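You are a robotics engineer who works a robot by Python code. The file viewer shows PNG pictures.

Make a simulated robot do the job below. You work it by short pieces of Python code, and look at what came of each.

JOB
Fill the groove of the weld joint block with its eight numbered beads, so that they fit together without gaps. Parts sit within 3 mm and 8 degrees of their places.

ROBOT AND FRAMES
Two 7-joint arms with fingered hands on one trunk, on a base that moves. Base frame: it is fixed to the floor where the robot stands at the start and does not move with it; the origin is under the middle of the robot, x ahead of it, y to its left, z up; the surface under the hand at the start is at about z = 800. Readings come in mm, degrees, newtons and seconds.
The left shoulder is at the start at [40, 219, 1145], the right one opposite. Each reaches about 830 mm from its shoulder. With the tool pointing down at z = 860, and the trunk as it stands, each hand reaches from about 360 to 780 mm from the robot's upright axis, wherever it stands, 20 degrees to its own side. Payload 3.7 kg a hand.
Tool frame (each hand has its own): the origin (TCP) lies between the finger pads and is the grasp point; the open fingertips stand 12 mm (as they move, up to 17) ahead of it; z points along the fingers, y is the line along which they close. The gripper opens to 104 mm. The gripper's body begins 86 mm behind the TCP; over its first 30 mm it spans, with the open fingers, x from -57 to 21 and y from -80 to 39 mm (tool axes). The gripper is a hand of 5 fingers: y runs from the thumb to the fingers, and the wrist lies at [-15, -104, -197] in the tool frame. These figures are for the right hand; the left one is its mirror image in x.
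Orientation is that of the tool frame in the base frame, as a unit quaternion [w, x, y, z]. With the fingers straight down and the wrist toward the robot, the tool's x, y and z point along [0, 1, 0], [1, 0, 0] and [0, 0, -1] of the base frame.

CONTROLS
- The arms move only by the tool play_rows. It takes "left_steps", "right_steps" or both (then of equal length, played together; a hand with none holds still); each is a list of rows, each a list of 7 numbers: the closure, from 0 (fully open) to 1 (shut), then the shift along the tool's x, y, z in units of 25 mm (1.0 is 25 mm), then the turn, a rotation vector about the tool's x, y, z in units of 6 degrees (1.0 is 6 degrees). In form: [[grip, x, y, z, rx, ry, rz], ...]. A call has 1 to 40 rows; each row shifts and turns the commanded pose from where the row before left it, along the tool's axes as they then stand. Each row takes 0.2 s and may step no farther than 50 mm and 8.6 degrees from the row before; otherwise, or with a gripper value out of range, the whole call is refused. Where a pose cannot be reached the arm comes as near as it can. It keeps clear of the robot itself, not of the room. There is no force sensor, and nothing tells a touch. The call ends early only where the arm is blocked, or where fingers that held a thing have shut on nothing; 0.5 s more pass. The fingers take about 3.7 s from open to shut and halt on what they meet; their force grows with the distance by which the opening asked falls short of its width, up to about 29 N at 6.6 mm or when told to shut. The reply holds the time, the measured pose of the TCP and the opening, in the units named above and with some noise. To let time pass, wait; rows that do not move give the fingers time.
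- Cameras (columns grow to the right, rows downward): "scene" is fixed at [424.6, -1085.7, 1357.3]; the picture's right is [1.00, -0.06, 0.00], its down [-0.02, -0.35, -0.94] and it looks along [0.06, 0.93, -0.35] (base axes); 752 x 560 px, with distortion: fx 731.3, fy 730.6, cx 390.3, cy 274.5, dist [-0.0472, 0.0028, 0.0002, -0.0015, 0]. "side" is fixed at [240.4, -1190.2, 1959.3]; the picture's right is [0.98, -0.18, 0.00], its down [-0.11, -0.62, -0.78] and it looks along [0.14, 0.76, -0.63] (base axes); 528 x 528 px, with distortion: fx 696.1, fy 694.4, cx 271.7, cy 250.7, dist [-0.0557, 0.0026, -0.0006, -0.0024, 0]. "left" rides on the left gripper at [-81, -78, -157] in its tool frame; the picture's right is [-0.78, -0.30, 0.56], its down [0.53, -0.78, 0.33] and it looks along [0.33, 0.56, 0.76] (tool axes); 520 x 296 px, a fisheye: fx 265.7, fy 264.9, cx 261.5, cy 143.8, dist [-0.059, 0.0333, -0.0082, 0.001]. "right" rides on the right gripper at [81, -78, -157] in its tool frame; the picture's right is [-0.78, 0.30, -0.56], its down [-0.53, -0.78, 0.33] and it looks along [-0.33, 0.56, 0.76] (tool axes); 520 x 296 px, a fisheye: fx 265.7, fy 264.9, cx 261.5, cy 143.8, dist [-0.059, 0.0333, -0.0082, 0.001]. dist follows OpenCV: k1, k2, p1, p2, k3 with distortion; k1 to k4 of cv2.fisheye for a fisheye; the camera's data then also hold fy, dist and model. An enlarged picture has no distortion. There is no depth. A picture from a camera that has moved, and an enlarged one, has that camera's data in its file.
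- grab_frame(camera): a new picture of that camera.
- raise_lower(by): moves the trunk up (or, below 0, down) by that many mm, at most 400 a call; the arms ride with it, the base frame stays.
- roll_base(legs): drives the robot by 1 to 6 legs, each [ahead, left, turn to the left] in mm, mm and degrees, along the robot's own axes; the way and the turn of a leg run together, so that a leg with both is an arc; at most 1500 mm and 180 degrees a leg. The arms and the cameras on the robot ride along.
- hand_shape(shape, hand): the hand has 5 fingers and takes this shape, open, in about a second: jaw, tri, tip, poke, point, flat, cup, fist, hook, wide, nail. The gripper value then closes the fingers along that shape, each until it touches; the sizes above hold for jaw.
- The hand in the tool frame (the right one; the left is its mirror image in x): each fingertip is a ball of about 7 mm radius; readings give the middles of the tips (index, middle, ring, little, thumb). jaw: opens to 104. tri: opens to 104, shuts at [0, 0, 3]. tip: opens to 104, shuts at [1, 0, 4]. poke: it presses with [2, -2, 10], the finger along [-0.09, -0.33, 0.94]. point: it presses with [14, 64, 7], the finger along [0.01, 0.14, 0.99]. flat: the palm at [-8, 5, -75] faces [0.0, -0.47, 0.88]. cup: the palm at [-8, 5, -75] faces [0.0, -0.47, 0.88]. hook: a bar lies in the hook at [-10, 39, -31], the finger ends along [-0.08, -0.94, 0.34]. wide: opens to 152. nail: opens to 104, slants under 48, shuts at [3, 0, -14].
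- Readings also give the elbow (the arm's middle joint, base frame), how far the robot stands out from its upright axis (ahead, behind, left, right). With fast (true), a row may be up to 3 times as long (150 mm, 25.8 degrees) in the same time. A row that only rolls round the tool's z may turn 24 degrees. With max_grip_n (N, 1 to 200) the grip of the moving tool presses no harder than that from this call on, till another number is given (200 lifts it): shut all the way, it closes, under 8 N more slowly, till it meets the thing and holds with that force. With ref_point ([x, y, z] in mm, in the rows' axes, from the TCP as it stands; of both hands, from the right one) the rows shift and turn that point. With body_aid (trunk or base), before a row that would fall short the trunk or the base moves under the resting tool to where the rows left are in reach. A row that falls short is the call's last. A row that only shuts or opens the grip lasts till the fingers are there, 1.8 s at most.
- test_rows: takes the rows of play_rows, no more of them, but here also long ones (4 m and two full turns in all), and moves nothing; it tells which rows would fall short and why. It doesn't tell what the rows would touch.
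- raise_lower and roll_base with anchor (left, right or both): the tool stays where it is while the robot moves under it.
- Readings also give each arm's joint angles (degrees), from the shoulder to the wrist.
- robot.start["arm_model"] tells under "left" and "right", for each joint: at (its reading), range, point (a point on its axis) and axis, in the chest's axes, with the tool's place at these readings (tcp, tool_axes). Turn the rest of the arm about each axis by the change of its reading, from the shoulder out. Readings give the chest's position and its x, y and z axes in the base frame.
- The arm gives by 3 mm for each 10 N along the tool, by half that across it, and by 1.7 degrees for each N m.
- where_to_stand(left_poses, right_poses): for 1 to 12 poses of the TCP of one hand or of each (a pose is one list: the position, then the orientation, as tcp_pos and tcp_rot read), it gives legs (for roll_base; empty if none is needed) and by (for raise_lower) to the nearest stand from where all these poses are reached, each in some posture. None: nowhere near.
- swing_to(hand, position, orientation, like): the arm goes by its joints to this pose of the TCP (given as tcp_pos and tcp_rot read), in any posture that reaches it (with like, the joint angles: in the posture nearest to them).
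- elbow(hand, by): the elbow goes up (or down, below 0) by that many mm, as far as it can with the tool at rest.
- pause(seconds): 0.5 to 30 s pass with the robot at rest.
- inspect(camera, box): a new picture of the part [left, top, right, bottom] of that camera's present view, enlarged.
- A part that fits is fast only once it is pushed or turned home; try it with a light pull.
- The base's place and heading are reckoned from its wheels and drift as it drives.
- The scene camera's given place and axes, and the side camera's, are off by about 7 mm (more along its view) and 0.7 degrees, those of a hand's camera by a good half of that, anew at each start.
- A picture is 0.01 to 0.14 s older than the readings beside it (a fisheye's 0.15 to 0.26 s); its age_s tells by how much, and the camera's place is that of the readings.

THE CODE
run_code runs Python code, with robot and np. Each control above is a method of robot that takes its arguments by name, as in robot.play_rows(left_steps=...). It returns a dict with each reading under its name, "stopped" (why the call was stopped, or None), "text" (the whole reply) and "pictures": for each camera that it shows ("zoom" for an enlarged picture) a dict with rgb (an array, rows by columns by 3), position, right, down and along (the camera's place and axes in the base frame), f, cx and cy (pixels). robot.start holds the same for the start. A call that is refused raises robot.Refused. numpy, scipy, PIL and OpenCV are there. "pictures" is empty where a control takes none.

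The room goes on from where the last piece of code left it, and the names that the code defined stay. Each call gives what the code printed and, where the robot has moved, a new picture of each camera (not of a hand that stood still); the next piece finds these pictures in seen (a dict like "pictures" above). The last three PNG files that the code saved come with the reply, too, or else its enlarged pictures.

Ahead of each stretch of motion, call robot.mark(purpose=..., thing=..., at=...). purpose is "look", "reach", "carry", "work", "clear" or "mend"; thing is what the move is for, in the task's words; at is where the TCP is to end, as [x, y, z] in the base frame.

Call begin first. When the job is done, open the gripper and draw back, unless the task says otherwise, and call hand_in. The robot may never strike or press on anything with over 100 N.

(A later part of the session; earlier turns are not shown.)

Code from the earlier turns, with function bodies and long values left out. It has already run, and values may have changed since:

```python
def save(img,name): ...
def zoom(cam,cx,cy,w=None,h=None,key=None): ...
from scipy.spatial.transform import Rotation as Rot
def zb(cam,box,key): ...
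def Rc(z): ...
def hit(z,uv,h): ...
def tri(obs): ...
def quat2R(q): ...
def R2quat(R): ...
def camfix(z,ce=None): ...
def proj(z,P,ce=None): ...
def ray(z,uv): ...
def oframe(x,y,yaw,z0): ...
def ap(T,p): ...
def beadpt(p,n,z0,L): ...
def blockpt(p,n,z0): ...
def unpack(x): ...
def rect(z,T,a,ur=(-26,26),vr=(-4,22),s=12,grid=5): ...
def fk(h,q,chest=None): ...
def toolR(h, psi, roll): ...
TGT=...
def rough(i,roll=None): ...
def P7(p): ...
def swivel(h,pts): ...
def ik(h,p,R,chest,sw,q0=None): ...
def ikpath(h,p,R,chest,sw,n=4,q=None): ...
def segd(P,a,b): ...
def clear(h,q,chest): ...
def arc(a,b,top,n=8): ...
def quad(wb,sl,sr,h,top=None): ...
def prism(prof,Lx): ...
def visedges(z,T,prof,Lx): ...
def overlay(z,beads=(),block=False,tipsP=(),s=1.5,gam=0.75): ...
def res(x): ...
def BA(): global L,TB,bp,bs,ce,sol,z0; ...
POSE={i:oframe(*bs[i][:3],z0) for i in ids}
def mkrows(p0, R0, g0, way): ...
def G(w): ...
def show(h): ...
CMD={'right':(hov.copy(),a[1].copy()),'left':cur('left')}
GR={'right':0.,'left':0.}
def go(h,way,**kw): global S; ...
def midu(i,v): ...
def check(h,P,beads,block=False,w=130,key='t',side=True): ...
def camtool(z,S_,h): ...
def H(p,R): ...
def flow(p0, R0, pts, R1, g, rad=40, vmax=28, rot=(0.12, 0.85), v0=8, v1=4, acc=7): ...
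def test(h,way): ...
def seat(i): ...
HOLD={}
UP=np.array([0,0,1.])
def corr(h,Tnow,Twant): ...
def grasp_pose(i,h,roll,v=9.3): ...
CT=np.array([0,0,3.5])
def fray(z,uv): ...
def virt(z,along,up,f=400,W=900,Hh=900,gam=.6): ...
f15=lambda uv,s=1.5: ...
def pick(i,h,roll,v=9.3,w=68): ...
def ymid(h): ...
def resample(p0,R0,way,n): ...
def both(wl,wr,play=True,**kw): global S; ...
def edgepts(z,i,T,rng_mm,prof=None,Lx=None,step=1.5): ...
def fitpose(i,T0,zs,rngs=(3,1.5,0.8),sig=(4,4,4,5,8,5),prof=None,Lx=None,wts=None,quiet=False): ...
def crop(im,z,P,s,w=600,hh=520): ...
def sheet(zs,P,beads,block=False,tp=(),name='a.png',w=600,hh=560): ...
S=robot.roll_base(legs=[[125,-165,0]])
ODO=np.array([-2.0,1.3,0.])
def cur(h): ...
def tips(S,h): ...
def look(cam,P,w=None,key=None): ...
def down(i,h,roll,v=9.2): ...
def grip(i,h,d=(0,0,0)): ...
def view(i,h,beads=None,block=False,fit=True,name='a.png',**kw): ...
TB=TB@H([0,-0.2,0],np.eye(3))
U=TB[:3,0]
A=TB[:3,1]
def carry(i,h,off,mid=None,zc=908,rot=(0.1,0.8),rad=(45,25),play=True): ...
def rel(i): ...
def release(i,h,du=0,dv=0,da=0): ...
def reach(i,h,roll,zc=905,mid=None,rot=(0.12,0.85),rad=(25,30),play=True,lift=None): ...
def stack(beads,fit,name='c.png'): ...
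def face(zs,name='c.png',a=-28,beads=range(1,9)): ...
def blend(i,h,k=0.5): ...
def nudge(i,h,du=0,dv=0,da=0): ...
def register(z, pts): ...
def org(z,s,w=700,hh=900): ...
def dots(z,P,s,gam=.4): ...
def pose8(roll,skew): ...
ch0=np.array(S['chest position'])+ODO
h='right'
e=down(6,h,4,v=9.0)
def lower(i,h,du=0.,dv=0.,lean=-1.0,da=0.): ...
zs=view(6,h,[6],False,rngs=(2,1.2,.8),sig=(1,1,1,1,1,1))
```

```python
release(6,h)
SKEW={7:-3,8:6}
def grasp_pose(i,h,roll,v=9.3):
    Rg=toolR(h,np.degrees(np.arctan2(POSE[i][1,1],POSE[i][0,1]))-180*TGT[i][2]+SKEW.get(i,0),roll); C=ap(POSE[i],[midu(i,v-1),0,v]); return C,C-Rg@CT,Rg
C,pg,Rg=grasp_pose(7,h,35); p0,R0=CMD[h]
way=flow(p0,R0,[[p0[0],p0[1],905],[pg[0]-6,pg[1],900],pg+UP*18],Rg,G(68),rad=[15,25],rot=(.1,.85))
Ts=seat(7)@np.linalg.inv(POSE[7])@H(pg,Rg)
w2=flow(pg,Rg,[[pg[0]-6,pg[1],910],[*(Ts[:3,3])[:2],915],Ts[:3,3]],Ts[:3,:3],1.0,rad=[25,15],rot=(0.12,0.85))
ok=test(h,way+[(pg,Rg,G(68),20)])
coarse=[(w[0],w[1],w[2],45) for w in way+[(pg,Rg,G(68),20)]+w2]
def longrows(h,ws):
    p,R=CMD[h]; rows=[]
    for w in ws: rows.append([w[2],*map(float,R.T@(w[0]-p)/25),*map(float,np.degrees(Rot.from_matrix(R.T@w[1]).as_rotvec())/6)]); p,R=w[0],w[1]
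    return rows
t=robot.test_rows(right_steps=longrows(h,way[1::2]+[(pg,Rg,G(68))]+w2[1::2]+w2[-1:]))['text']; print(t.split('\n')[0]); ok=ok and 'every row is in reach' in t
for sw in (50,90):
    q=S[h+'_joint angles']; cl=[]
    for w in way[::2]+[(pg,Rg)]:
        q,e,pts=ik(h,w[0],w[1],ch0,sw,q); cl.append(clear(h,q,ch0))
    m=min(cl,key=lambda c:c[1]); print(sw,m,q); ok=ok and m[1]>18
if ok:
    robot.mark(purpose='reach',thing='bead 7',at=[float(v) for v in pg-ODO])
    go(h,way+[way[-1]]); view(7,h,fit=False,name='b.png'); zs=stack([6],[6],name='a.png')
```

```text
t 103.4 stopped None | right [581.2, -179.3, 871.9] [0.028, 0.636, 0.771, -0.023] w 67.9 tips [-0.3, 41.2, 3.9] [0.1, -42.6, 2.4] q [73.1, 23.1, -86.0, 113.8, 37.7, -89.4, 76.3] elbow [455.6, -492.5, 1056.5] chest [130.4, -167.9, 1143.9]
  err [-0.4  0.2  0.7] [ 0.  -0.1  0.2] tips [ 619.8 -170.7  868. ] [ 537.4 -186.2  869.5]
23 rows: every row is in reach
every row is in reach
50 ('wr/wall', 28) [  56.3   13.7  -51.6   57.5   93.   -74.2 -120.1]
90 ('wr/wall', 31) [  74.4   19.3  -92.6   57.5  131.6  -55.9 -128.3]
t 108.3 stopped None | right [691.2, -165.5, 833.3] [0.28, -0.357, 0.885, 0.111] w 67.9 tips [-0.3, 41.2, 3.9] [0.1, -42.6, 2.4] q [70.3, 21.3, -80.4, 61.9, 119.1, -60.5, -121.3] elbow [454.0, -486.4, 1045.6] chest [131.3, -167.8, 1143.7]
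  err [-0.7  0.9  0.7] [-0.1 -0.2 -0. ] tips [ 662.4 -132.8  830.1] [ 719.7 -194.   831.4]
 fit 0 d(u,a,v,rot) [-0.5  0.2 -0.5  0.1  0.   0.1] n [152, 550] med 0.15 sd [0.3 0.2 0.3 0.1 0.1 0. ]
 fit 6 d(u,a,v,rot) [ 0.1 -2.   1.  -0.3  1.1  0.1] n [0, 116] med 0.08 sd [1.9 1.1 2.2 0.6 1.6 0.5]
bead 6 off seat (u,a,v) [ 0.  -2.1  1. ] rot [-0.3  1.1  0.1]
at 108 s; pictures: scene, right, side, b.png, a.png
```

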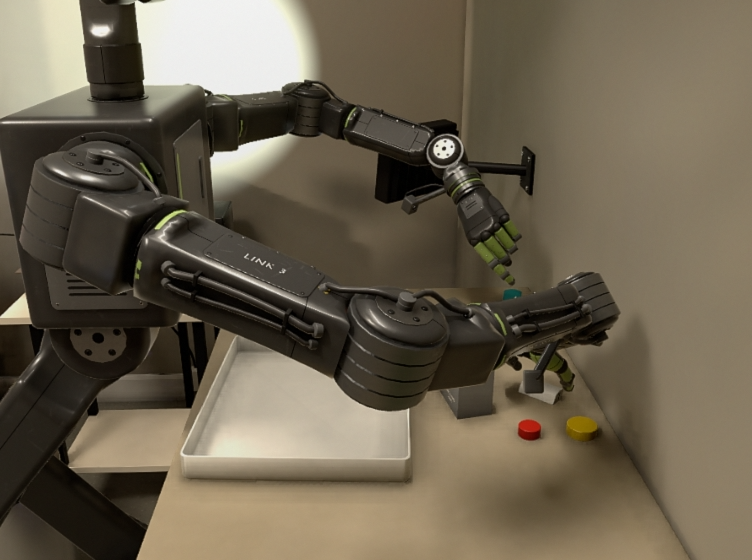

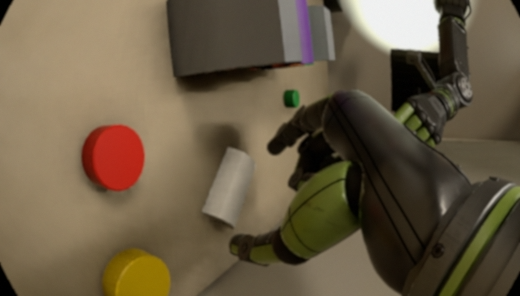

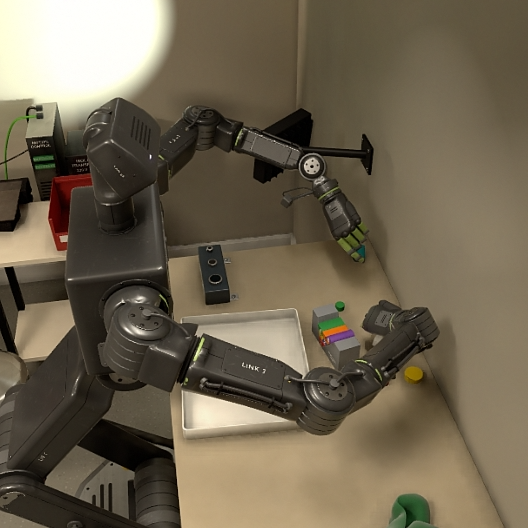

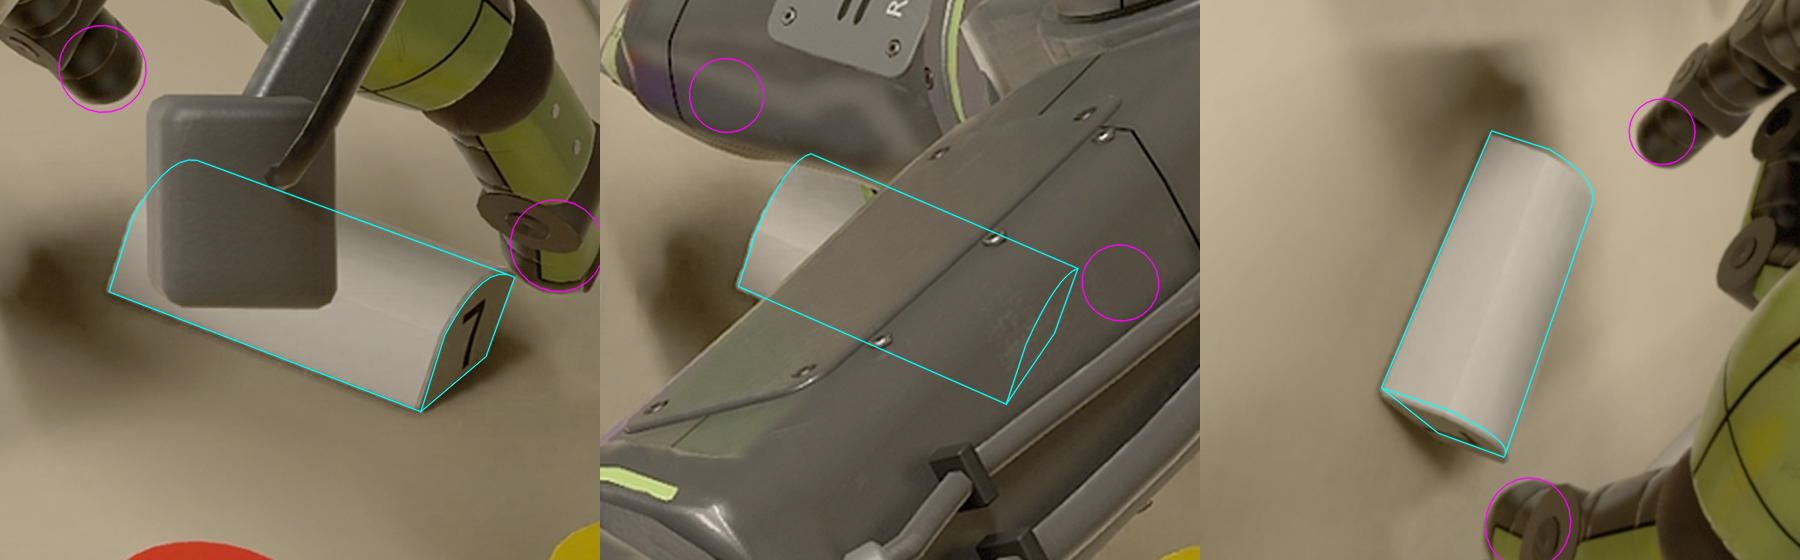

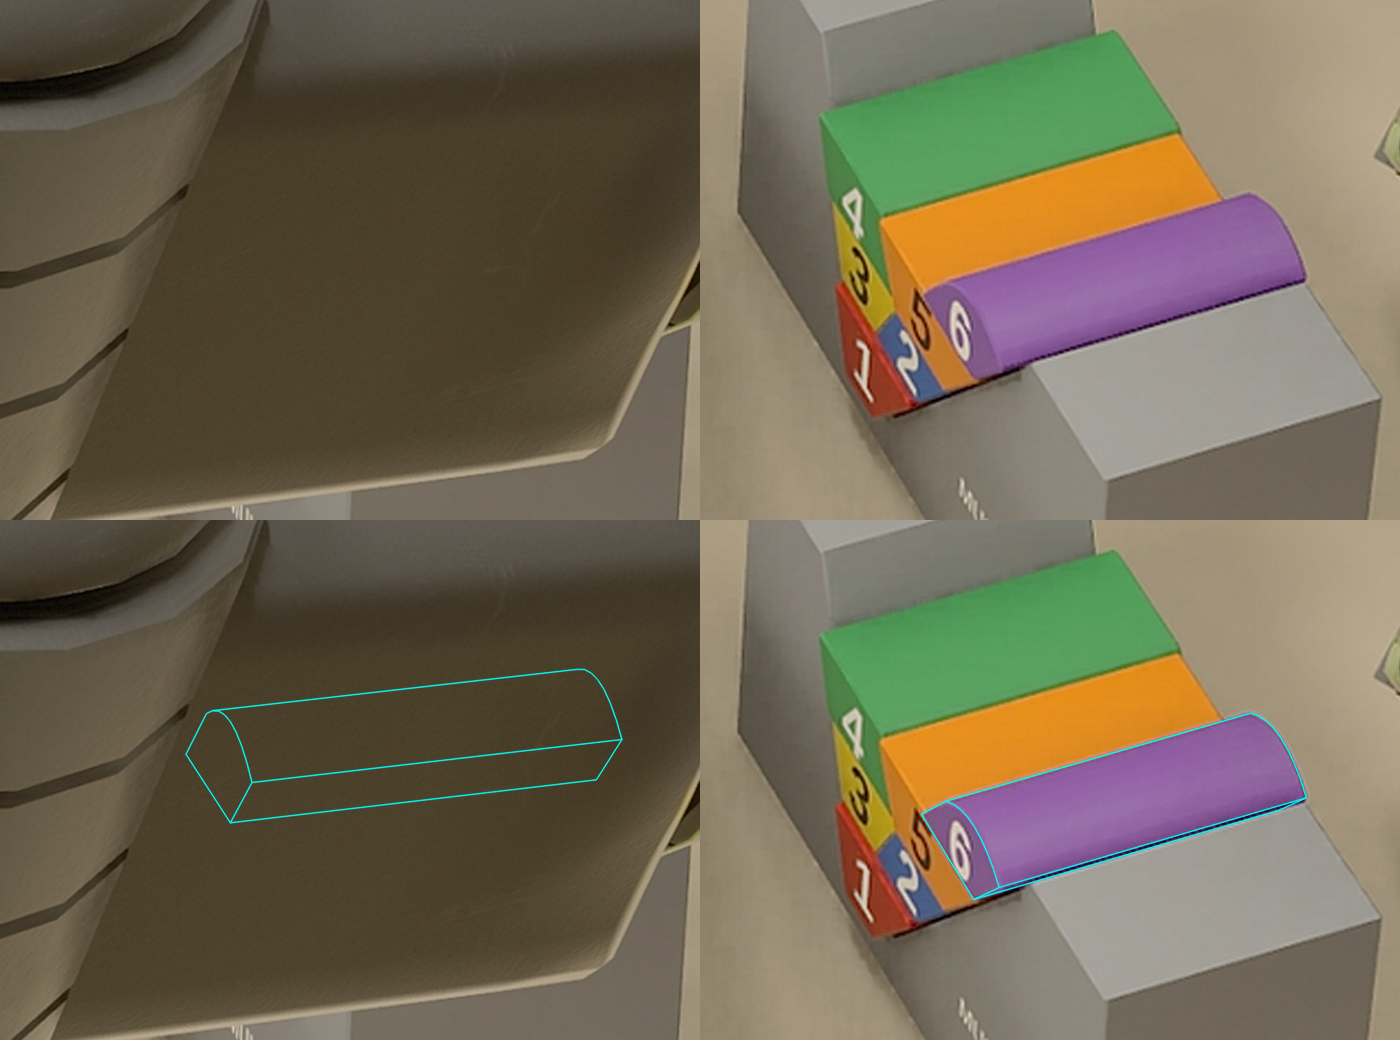

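```python
zr=look('right',ap(TB,[10,10,50]),w=110); zr2=look('right',ap(TB,[30,0,35]),w=190); Zd6=zs[1]
save(overlay(zr,[],False,s=1.8,gam=.55),'a.png'); save(overlay(zr2,[],True,s=1.8,gam=.55),'b.png')
zl2=look('left',ap(TB,[0,28,45]),w=120); save(overlay(zl2,[],False,s=1.8,gam=.55),'c.png')
```

```text
at 108 s; pictures: a.png, b.png, c.png
```

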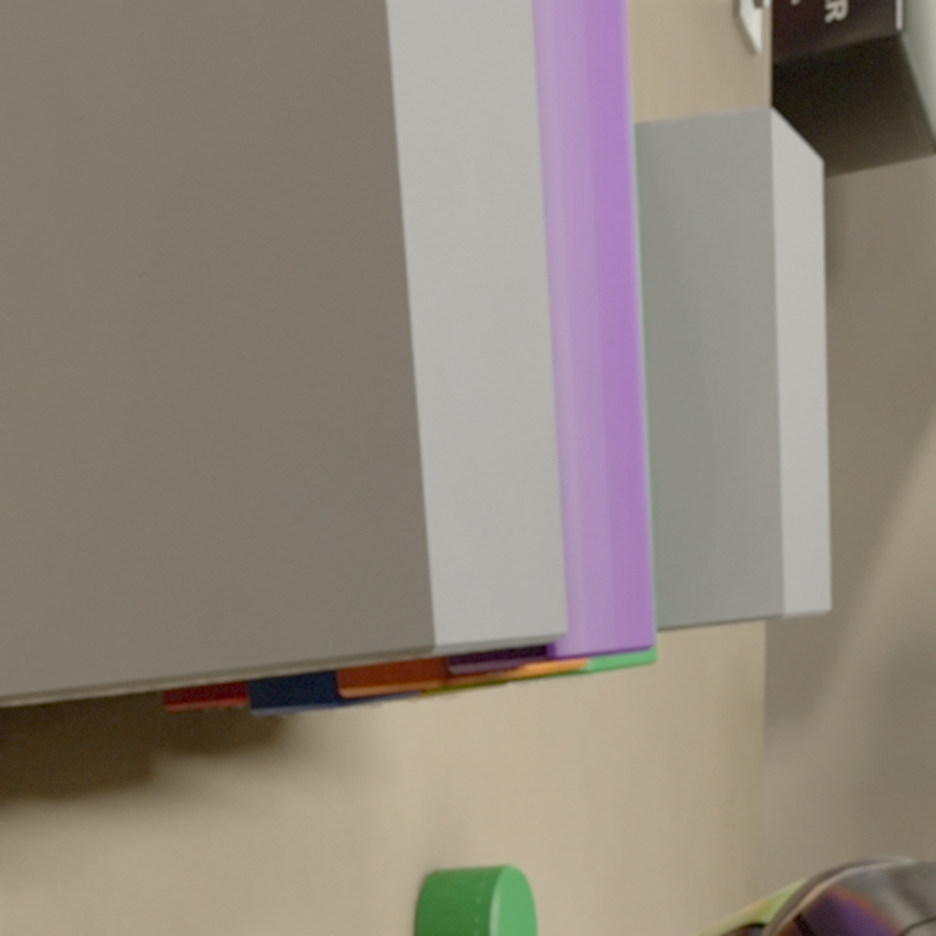

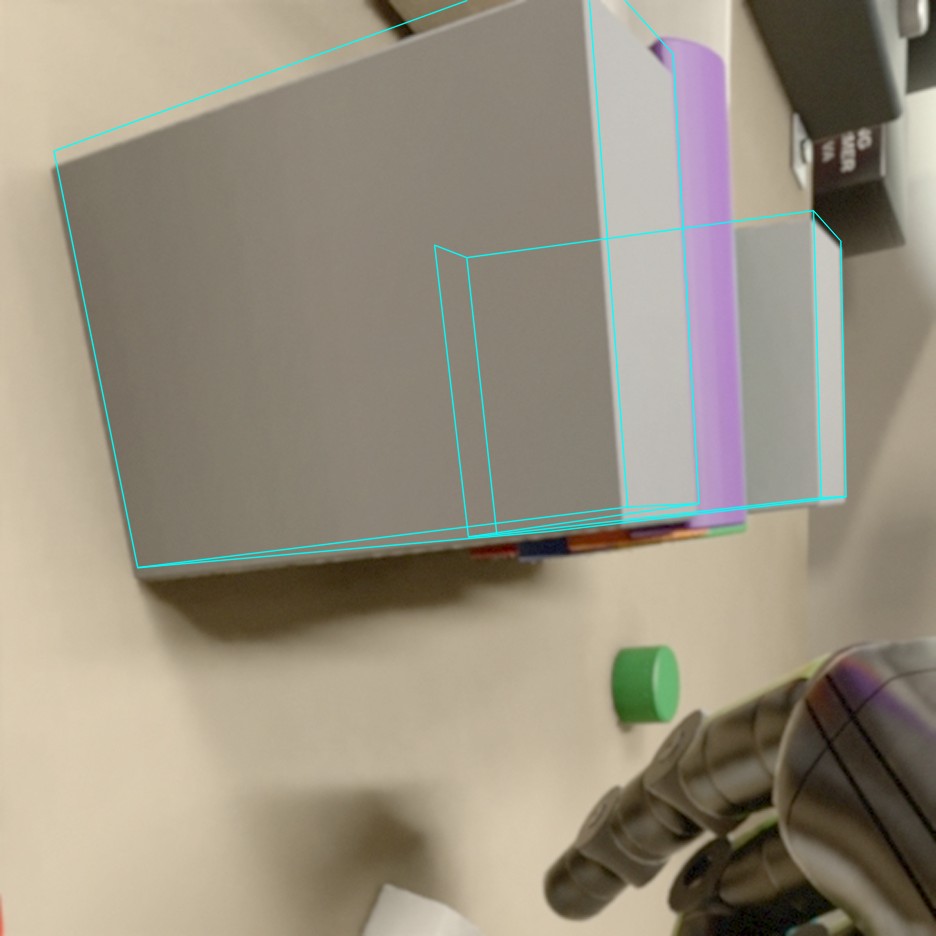

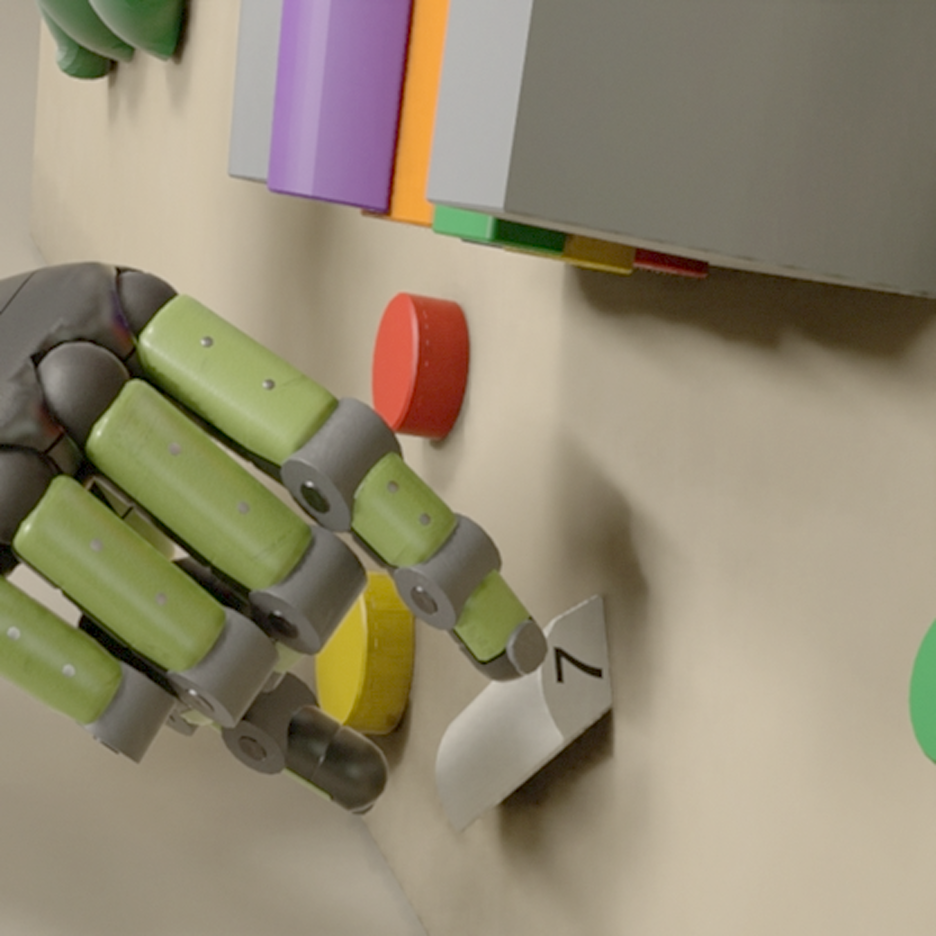

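```python
h='right'; e=down(7,h,35,v=9.2)
if np.linalg.norm(e)<3.5:
    grip(7,h,-e*[.5,.5,.6] if (e[2]>1.5 or np.linalg.norm(e[:2])>2.5) else (0,0,0)); view(7,h,fit=False,name='b.png')
    if 46<S[h+'_width']<54:
        p0=CMD[h][0]
        if carry(7,h,(-3,22),mid=[[p0[0]-6,p0[1],912]],zc=918,rot=(0.15,0.88),rad=(25,14)):
            zs=view(7,h,[7],False,sig=(2,2,2,1.5,1.5,2)); rel(7)
```

```text
t 109.6 stopped None | right [692.7, -167.9, 816.1] [0.279, -0.356, 0.885, 0.111] w 67.9 tips [-0.3, 41.2, 3.9] [0.1, -42.6, 2.4] q [68.5, 20.4, -79.9, 59.6, 118.7, -60.4, -123.7] elbow [452.0, -480.3, 1035.9] chest [131.4, -167.8, 1143.7]
  err [ 0.4 -0.9  1.7] [-0.1 -0.  -0.1] tips [ 664.  -135.1  813. ] [ 721.1 -196.5  814.2]
contact err (u,a,v) [-0.5 -1.6  1.6]
t 111.2 stopped None | right [692.0, -168.8, 814.8] [0.279, -0.356, 0.885, 0.111] w 49.4 tips [-0.1, 30.7, 3.9] [0.3, -35.0, 2.9] q [68.3, 20.5, -79.9, 59.8, 118.6, -60.2, -123.6] elbow [451.0, -482.6, 1033.2] chest [131.3, -167.8, 1143.7]
  err [ 0.2 -2.6  1.3] [-0.1 -0.  -0.1] tips [ 670.4 -143.7  811.6] [ 715.2 -191.8  812.3]
bead in tool [8.2 1.6 9.3] contact in bead [ 3.3 -1.7  9.5]
23 rows: every row is in reach
t 116.0 stopped None | right [575.8, -151.0, 895.1] [0.227, 0.625, 0.72, -0.198] w 49.6 tips [-0.1, 30.7, 3.9] [0.3, -35.0, 2.9] q [80.8, -1.6, -95.6, 96.3, 39.3, -114.5, 70.9] elbow [479.8, -359.9, 1091.5] chest [131.1, -166.7, 1141.9]
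  err [-0.9 -0.4  0.3] [-0.1 -0.1  0.1] tips [ 604.5 -147.7  891.9] [ 539.3 -156.   892.6]
 fit 7 d(u,a,v,rot) [ 0.4 -0.8  1.1 -0.5  2.3  0. ] n [86, 34] med 0.09 sd [0.5 0.3 0.3 0.4 0.5 0.6]
bead 7 off seat (u,a,v) [-2.6 -1.8 23.4] rot [-0.5  2.1  0.1]
at 116 s; pictures: scene, right, side, b.png, a.png
```

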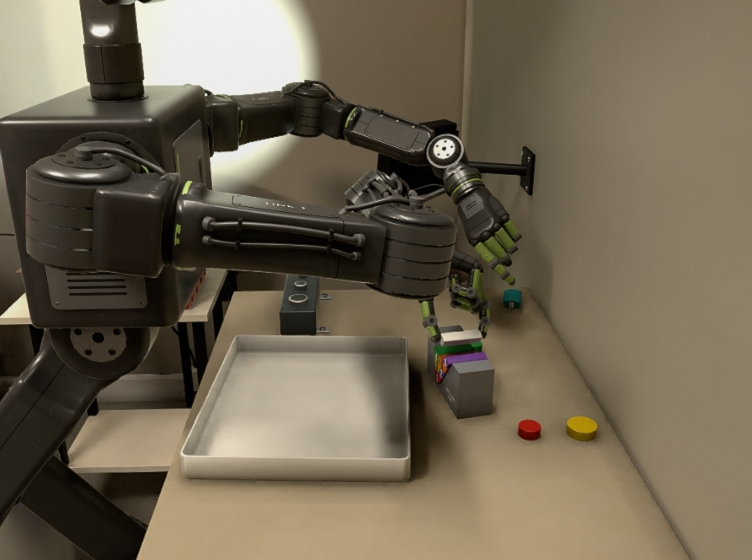

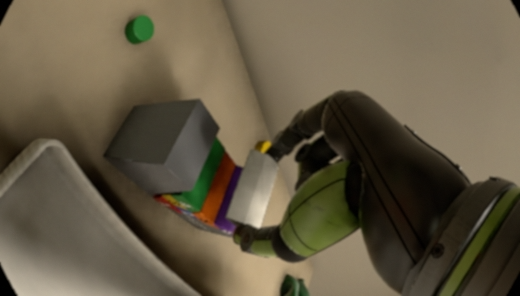

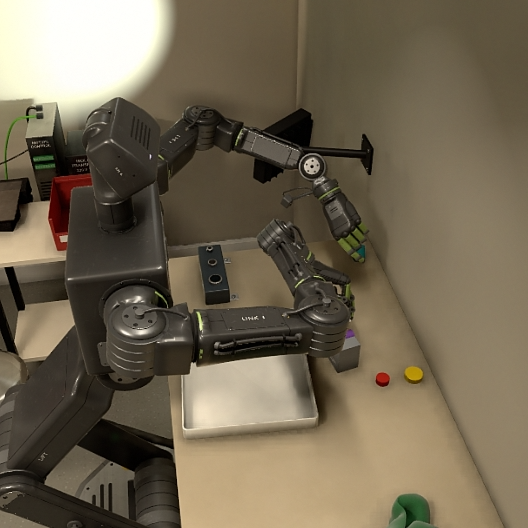

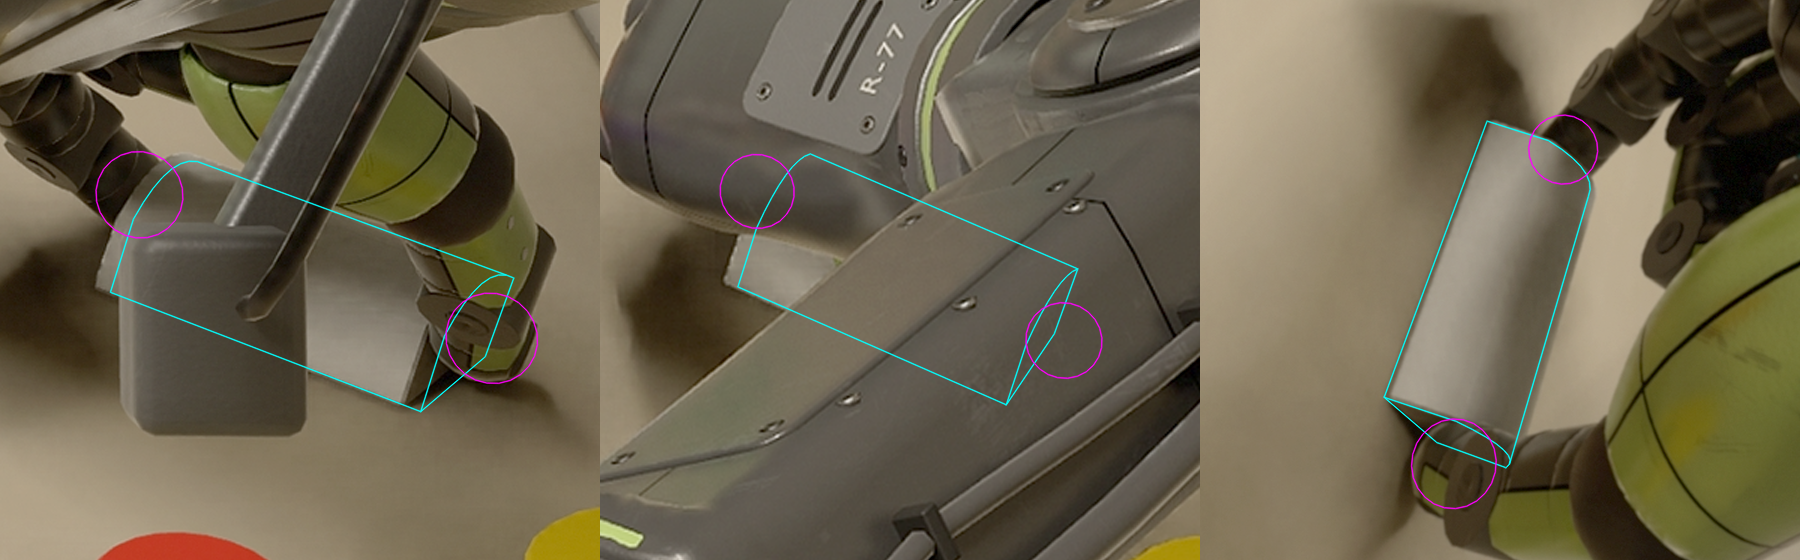

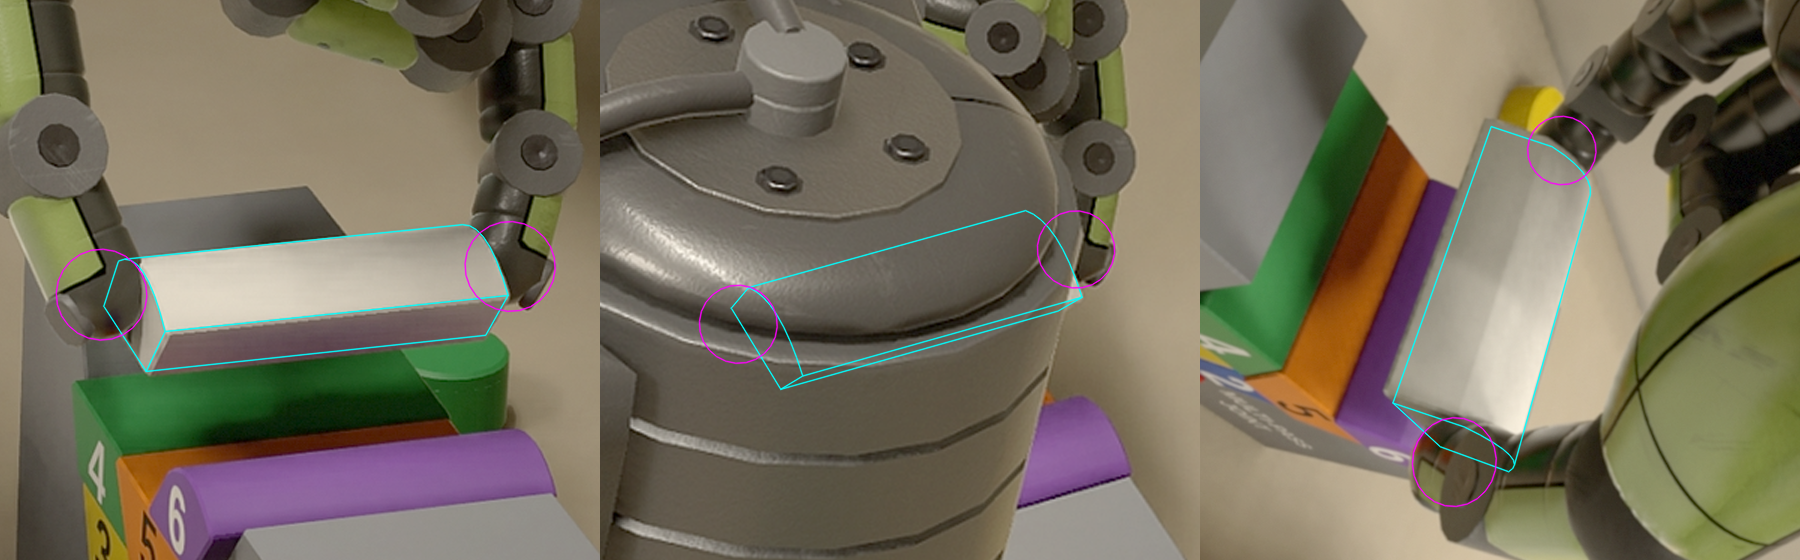

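```python
blend(7,h,0.2); lower(7,h,du=0.,dv=-0.3,lean=-0.8)
def views3(P,beads,name='a.png',hs=('right','left')):
    zs=[look('scene',P)]+[look(hh,P,w=130 if hh==h else 100) if hh in('left','right') else look(hh,P) for hh in hs]
    save(np.hstack([crop(overlay(z,beads if z['cam'] in('scene','side') else [],False,(),s=s,gam=.6),z,P,s,650,650) for z in zs for s in [{'scene':1.6,'side':2.2}.get(z['cam'],1.3)]]),name); return zs
P=POSE[7][:3,3]+UP*6; z=look('scene',P); POSE[7]=fitpose(7,POSE[7],[z],rngs=(2,1.2,.8),sig=(.3,2,1,1,.3,.5)); rel(7); zs=views3(P,[7])
```

```text
t 117.2 stopped None | right [577.8, -152.3, 871.8] [0.227, 0.624, 0.721, -0.198] w 49.6 tips [-0.1, 30.7, 3.9] [0.3, -35.0, 2.9] q [78.7, -1.5, -97.5, 94.9, 37.1, -112.4, 71.4] elbow [478.9, -358.6, 1080.2] chest [130.9, -166.8, 1142.0]
  err [-0.8  0.3  0.6] [0.2 0.1 0.4] tips [ 606.5 -148.9  868.6] [ 541.4 -157.4  869.3]
bead 7 off seat (u,a,v) [-0.7 -0.   0.1] rot [-0.1  0.3  0.3]
 fit 7 d(u,a,v,rot) [-0.  -0.   0.7 -0.1 -4.   0.1] n [84] med 0.07 sd [0.3 0.3 0.2 0.3 0.7 0.6]
bead 7 off seat (u,a,v) [-0.2 -0.1  0.9] rot [-0.2 -3.6  0.4]
at 117 s; pictures: scene, right, side, a.png
```

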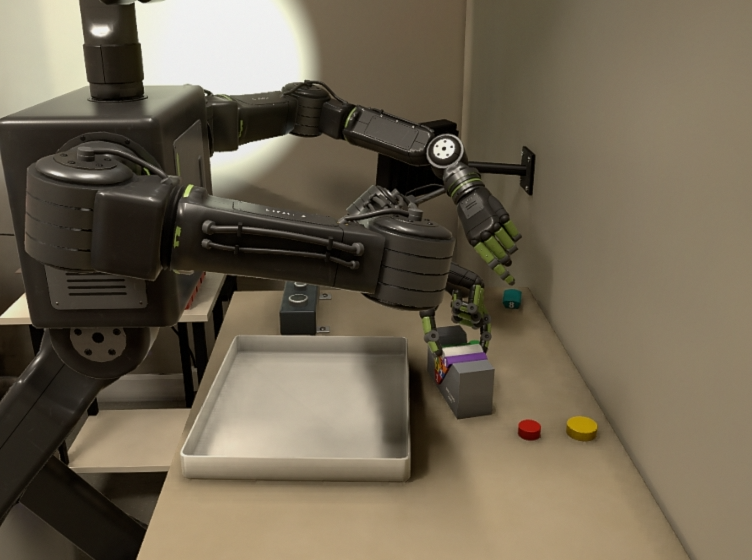

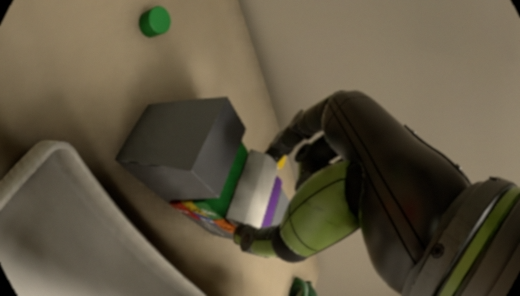

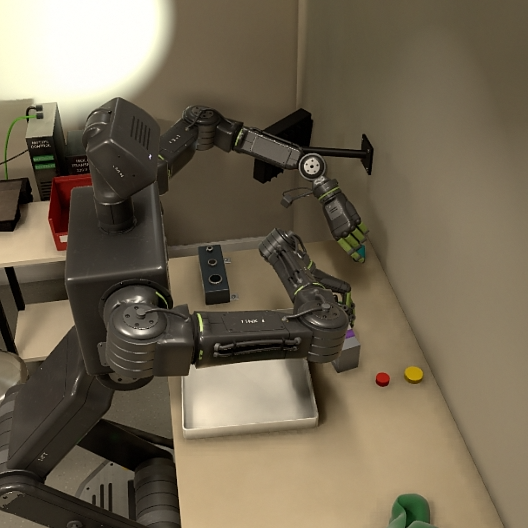

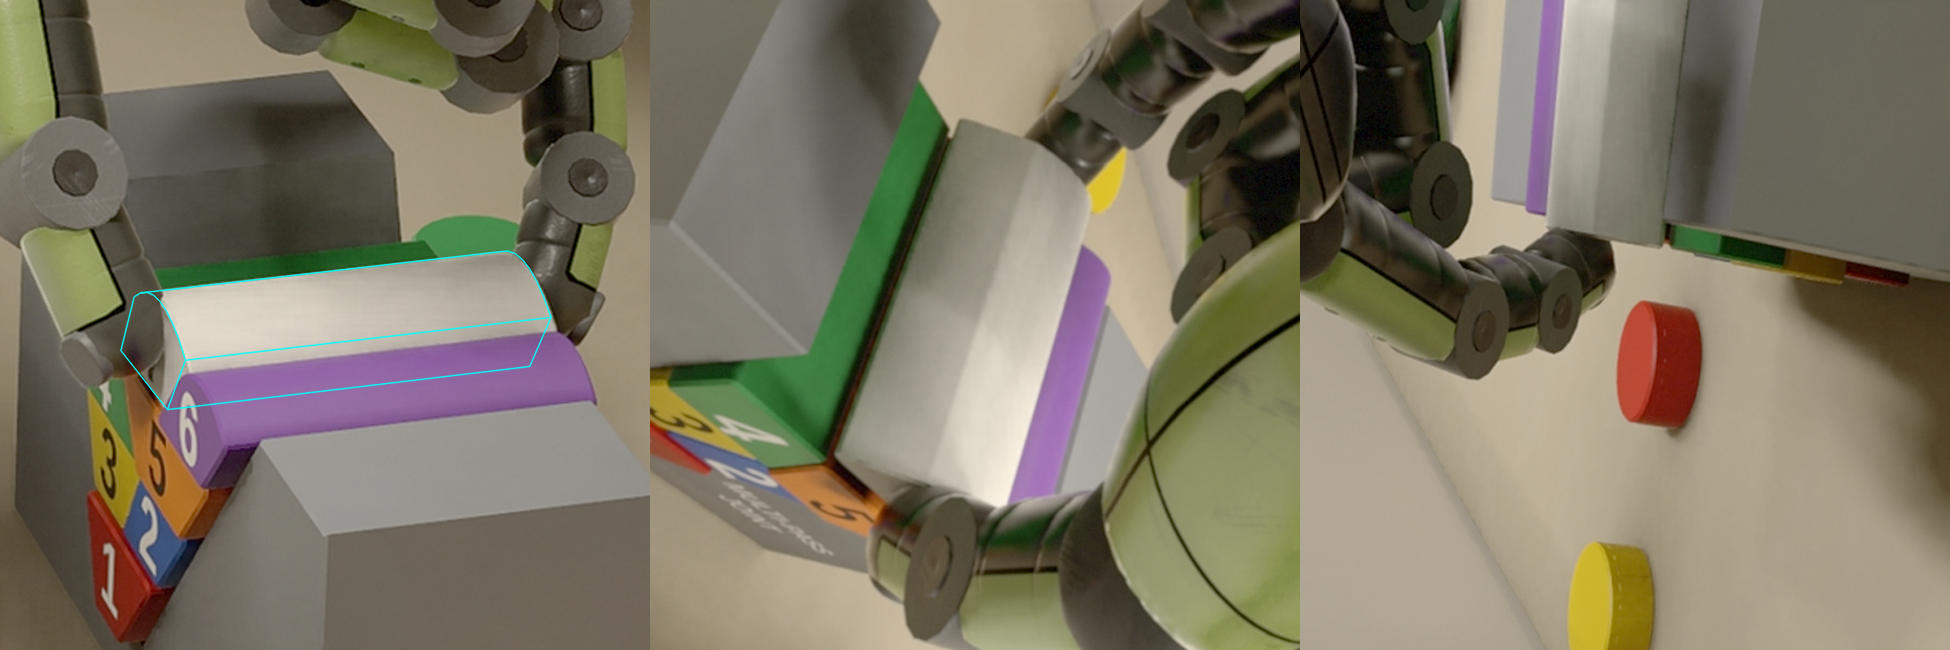

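```python
nudge(7,h,du=-0.9,dv=-2.2)
P=POSE[7][:3,3]+UP*6; z=look('scene',P); POSE[7]=fitpose(7,seat(7),[z],rngs=(2,1.2,.8),sig=(.3,2,1,1,.3,.5)); rel(7); zs=views3(P,[7])
```

```text
t 117.9 stopped None | right [578.4, -152.1, 871.4] [0.23, 0.624, 0.72, -0.2] w 49.6 tips [-0.1, 30.7, 3.9] [0.3, -35.0, 2.9] q [78.6, -1.9, -97.8, 94.2, 37.0, -112.5, 71.2] elbow [476.9, -358.4, 1080.7] chest [129.0, -168.4, 1143.5]
  err [ 0.  -0.4  2.4] [-0.2 -0.   0.3] tips [ 607.1 -148.8  868.3] [ 542.  -157.2  868.9]
bead 7 off seat (u,a,v) [-0.7  0.6 -0.3] rot [-0.1 -0.1  0.2]
 fit 7 d(u,a,v,rot) [-0.   0.1  1.2 -0.1 -2.2  0.1] n [86] med 0.08 sd [0.3 0.3 0.2 0.3 0.9 0.5]
bead 7 off seat (u,a,v) [0.3 0.1 1.2] rot [-0.1 -2.2  0.1]
at 118 s; pictures: scene, side, a.png
```

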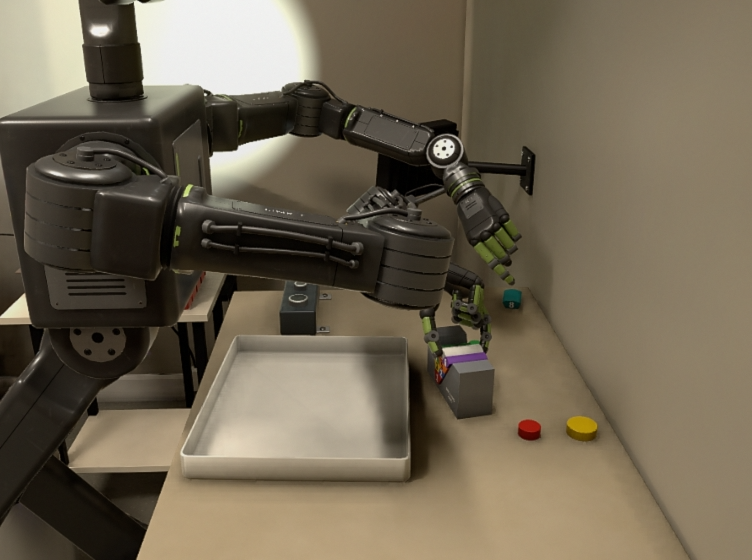

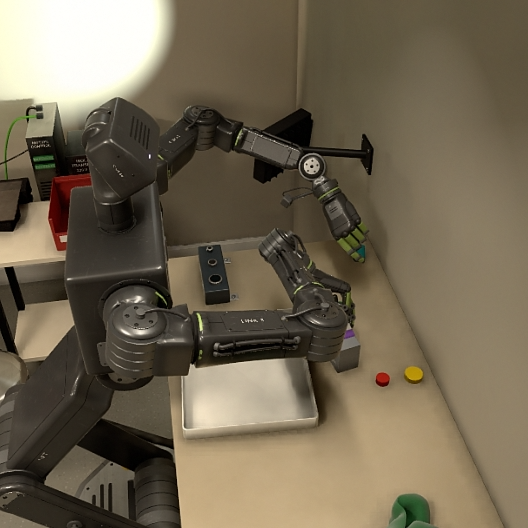

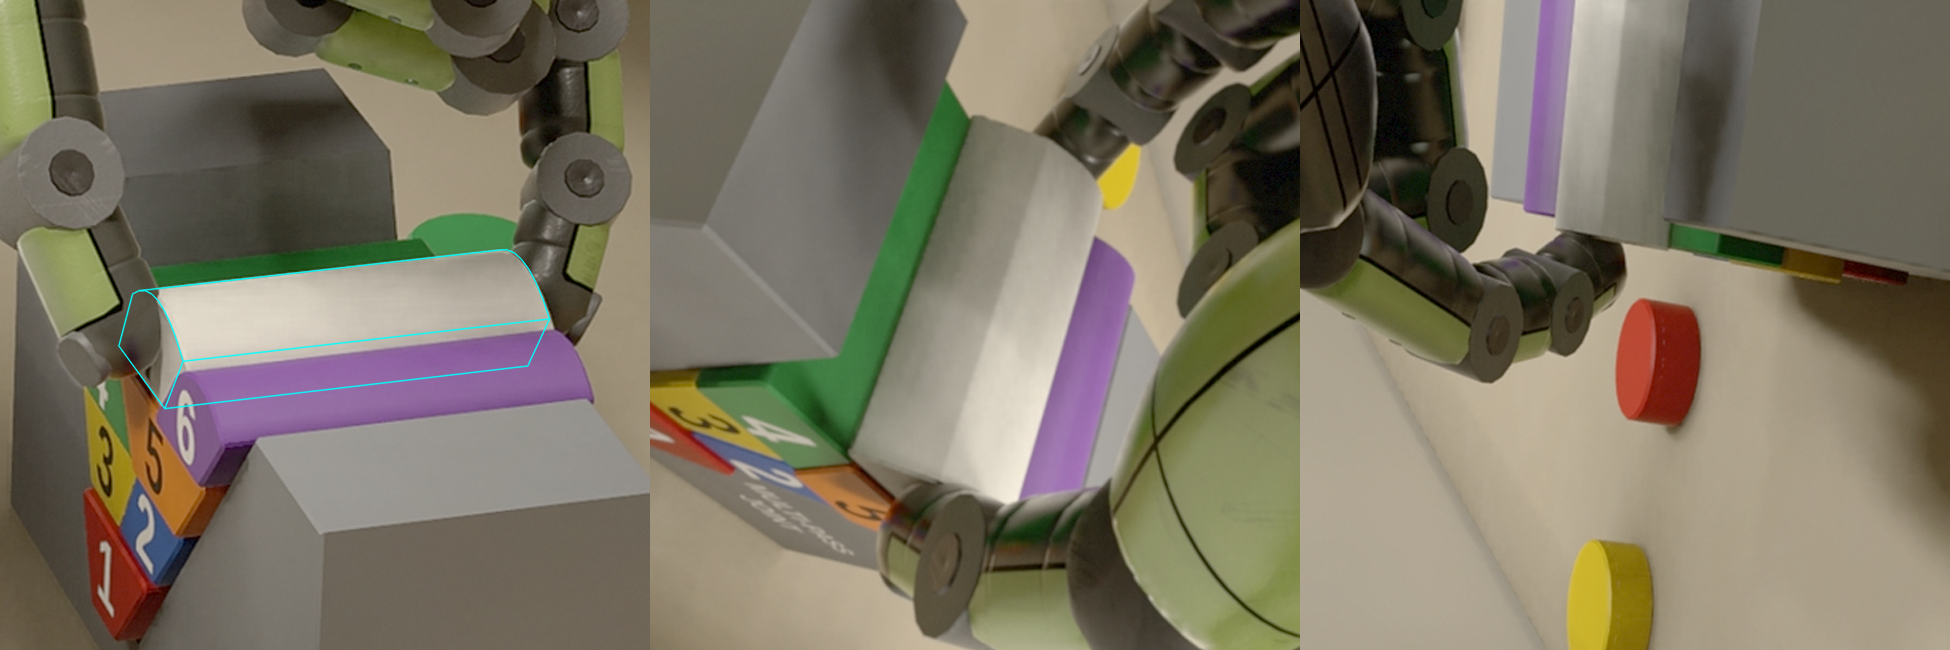

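```python
release(7,h,dv=-0.6)
P=POSE[7][:3,3]+UP*6; z=look('scene',P); POSE[7]=fitpose(7,seat(7),[z],rngs=(2,1.2,.8),sig=(.3,2,1,1,.3,.5)); rel(7)
POSE[6]=fitpose(6,seat(6)@H([0,-1.5,0],np.eye(3)),[z,Zd6],rngs=(2,1.2,.8),sig=(1,2,1,1,.3,.5)); rel(6)
zs=views3(P,[7,6]); print(ap(np.linalg.inv(TB),tips(S,h)[[0,4]]))
```

```text
t 118.4 stopped None | right [578.7, -152.3, 871.4] [0.23, 0.624, 0.72, -0.2] w 49.1 tips [-0.1, 30.7, 3.9] [0.3, -35.0, 2.9] q [78.6, -1.7, -97.7, 94.3, 37.0, -112.3, 71.1] elbow [478.0, -360.7, 1078.4] chest [128.8, -168.5, 1143.5]
  err [ 0.3 -0.6  3. ] [-0.2 -0.   0.3] tips [ 607.4 -149.   868.3] [ 542.3 -157.4  868.9]
t 119.7 stopped None | right [578.1, -152.6, 868.1] [0.229, 0.624, 0.719, -0.201] w 68.7 tips [-0.2, 40.3, 3.6] [0.3, -43.1, 3.5] q [78.4, -1.7, -98.0, 94.3, 36.8, -112.2, 71.3] elbow [473.5, -360.6, 1075.4] chest [130.3, -167.0, 1143.0]
  err [-0.3 -0.9 -0.3] [-0.2  0.1  0.2] tips [ 616.3 -147.9  865.2] [ 533.7 -159.1  865.2]
 fit 7 d(u,a,v,rot) [-0.   0.2  1.1  0.  -3.4  0. ] n [109] med 0.08 sd [0.3 0.2 0.2 0.3 0.6 0.4]
bead 7 off seat (u,a,v) [0.4 0.2 1.1] rot [ 0.  -3.4  0. ]
 fit 6 d(u,a,v,rot) [-0.6  0.1  0.2  0.1  0.9 -0.1] n [84, 117] med 0.09 sd [0.2 0.2 0.2 0.3 0.9 0.4]
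bead 6 off seat (u,a,v) [-0.7 -1.4  0.2] rot [ 0.1  0.9 -0.1]
[[  5.3  43.2  62.7]
 [  0.5 -40.1  62.8]]
at 120 s; pictures: scene, right, side, a.png
```

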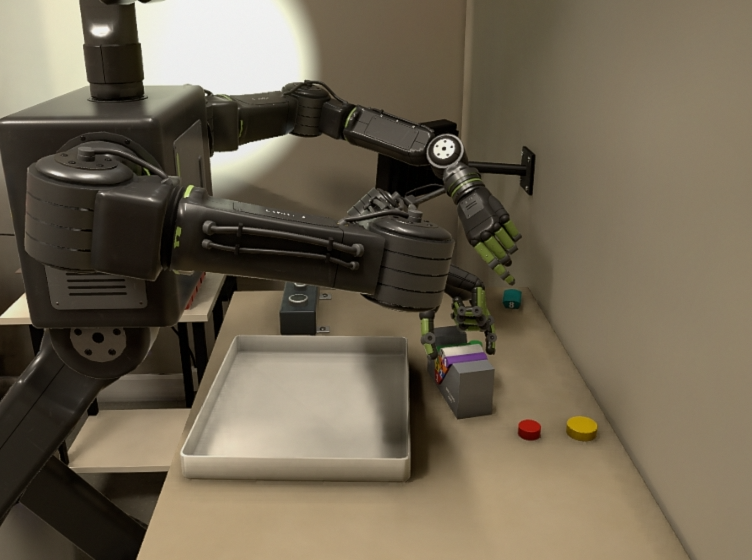

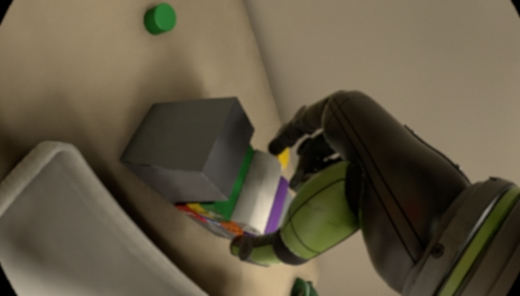

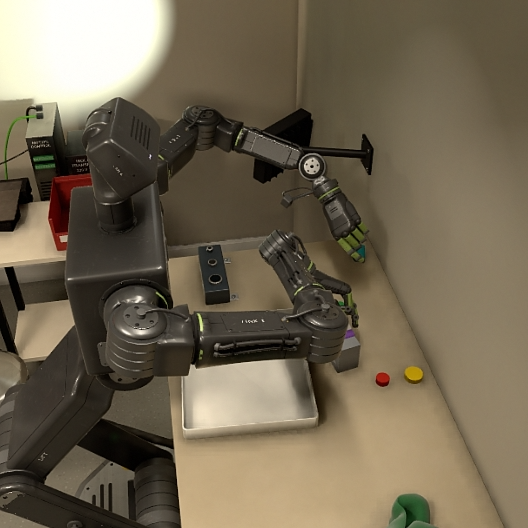

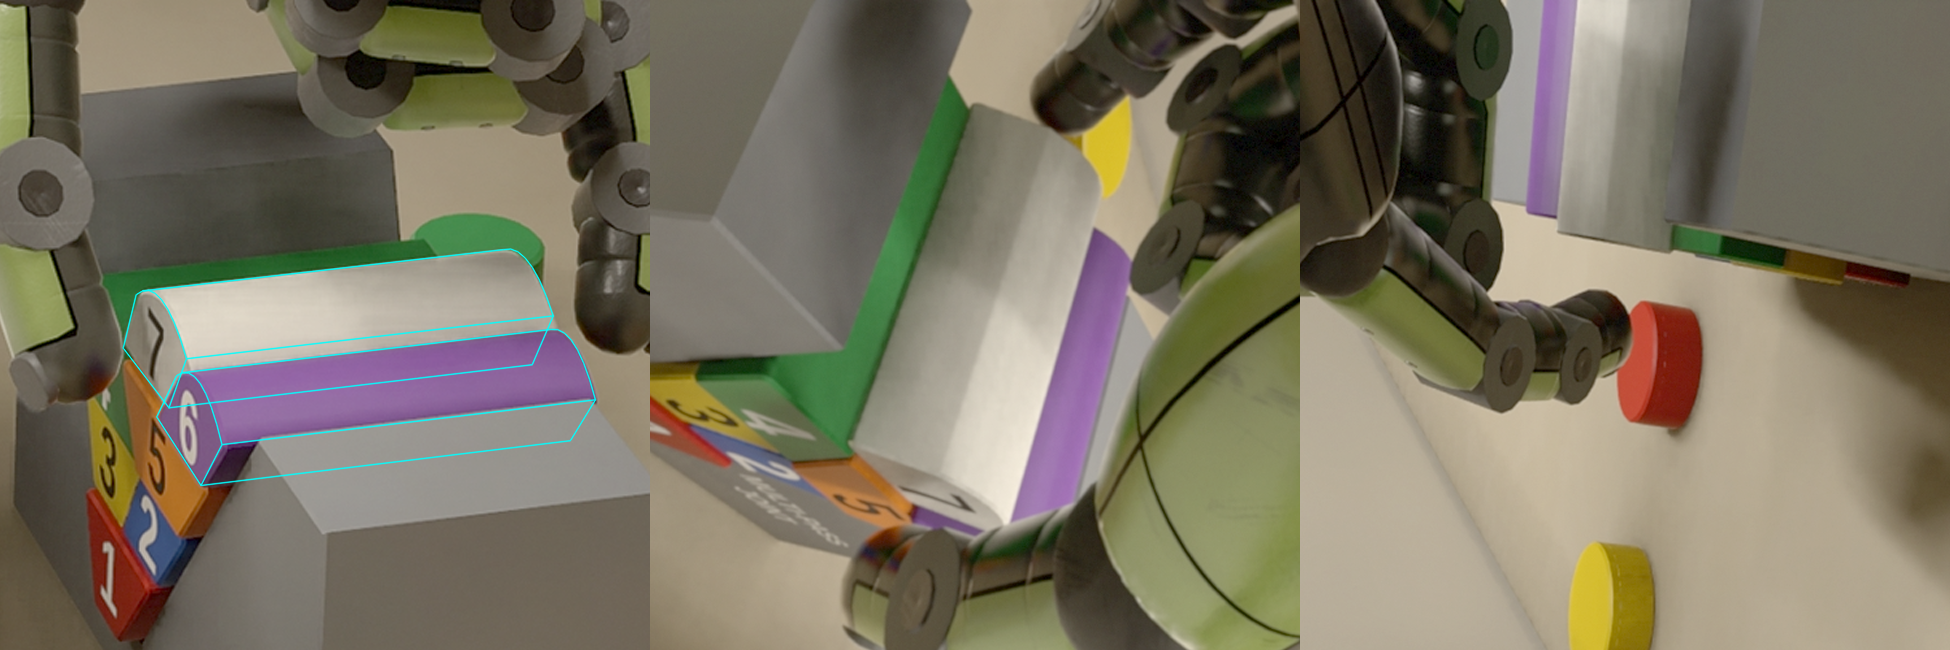

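```python
p,R=CMD[h]; p1=p+U*25.5+UP*2.5
robot.mark(purpose='work',thing='bead 6',at=[float(v) for v in p1+A*3.3-ODO])
way=[(p1-A*0.5,R,GR[h],9),(p1+A*2.8,R,GR[h],1.2)]
if test(h,way):
    go(h,way)
    P=POSE[6][:3,3]+UP*6; z=look('scene',P)
    for i in (6,7): POSE[i]=fitpose(i,POSE[i],[z],rngs=(2,1.2,.8),sig=(.3,3,1,1,.3,1)); rel(i)
    zs=views3(P,[6]); print(ap(np.linalg.inv(TB),tips(S,h)[[0,4]]))
```

```text
2 rows: every row is in reach
t 121.3 stopped None | right [586.3, -178.0, 870.7] [0.229, 0.624, 0.72, -0.2] w 68.7 tips [-0.2, 40.3, 3.6] [0.3, -43.1, 3.5] q [82.4, 2.3, -100.9, 97.9, 40.6, -109.4, 73.4] elbow [484.1, -380.2, 1098.7] chest [130.4, -167.2, 1142.6]
  err [ 0.3 -1.8 -0.2] [-0.1  0.1  0.3] tips [ 624.5 -173.2  867.8] [ 541.9 -184.6  867.8]
 fit 6 d(u,a,v,rot) [-0.   0.1  0.1 -0.1  0.   0.2] n [62] med 0.07 sd [0.3 0.3 0.2 0.5 0.3 0.7]
bead 6 off seat (u,a,v) [-0.7 -1.3  0.3] rot [0.  0.9 0.1]
 fit 7 d(u,a,v,rot) [-0.   0.1  0.1 -0.4 -1.3  0.8] n [82] med 0.09 sd [0.3 0.5 0.2 0.7 0.8 1.6]
bead 7 off seat (u,a,v) [0.5 0.3 1.2] rot [-0.5 -4.7  0.8]
[[ 31.8  46.4  65.3]
 [ 27.  -36.9  65.3]]
at 121 s; pictures: scene, right, side, a.png
```

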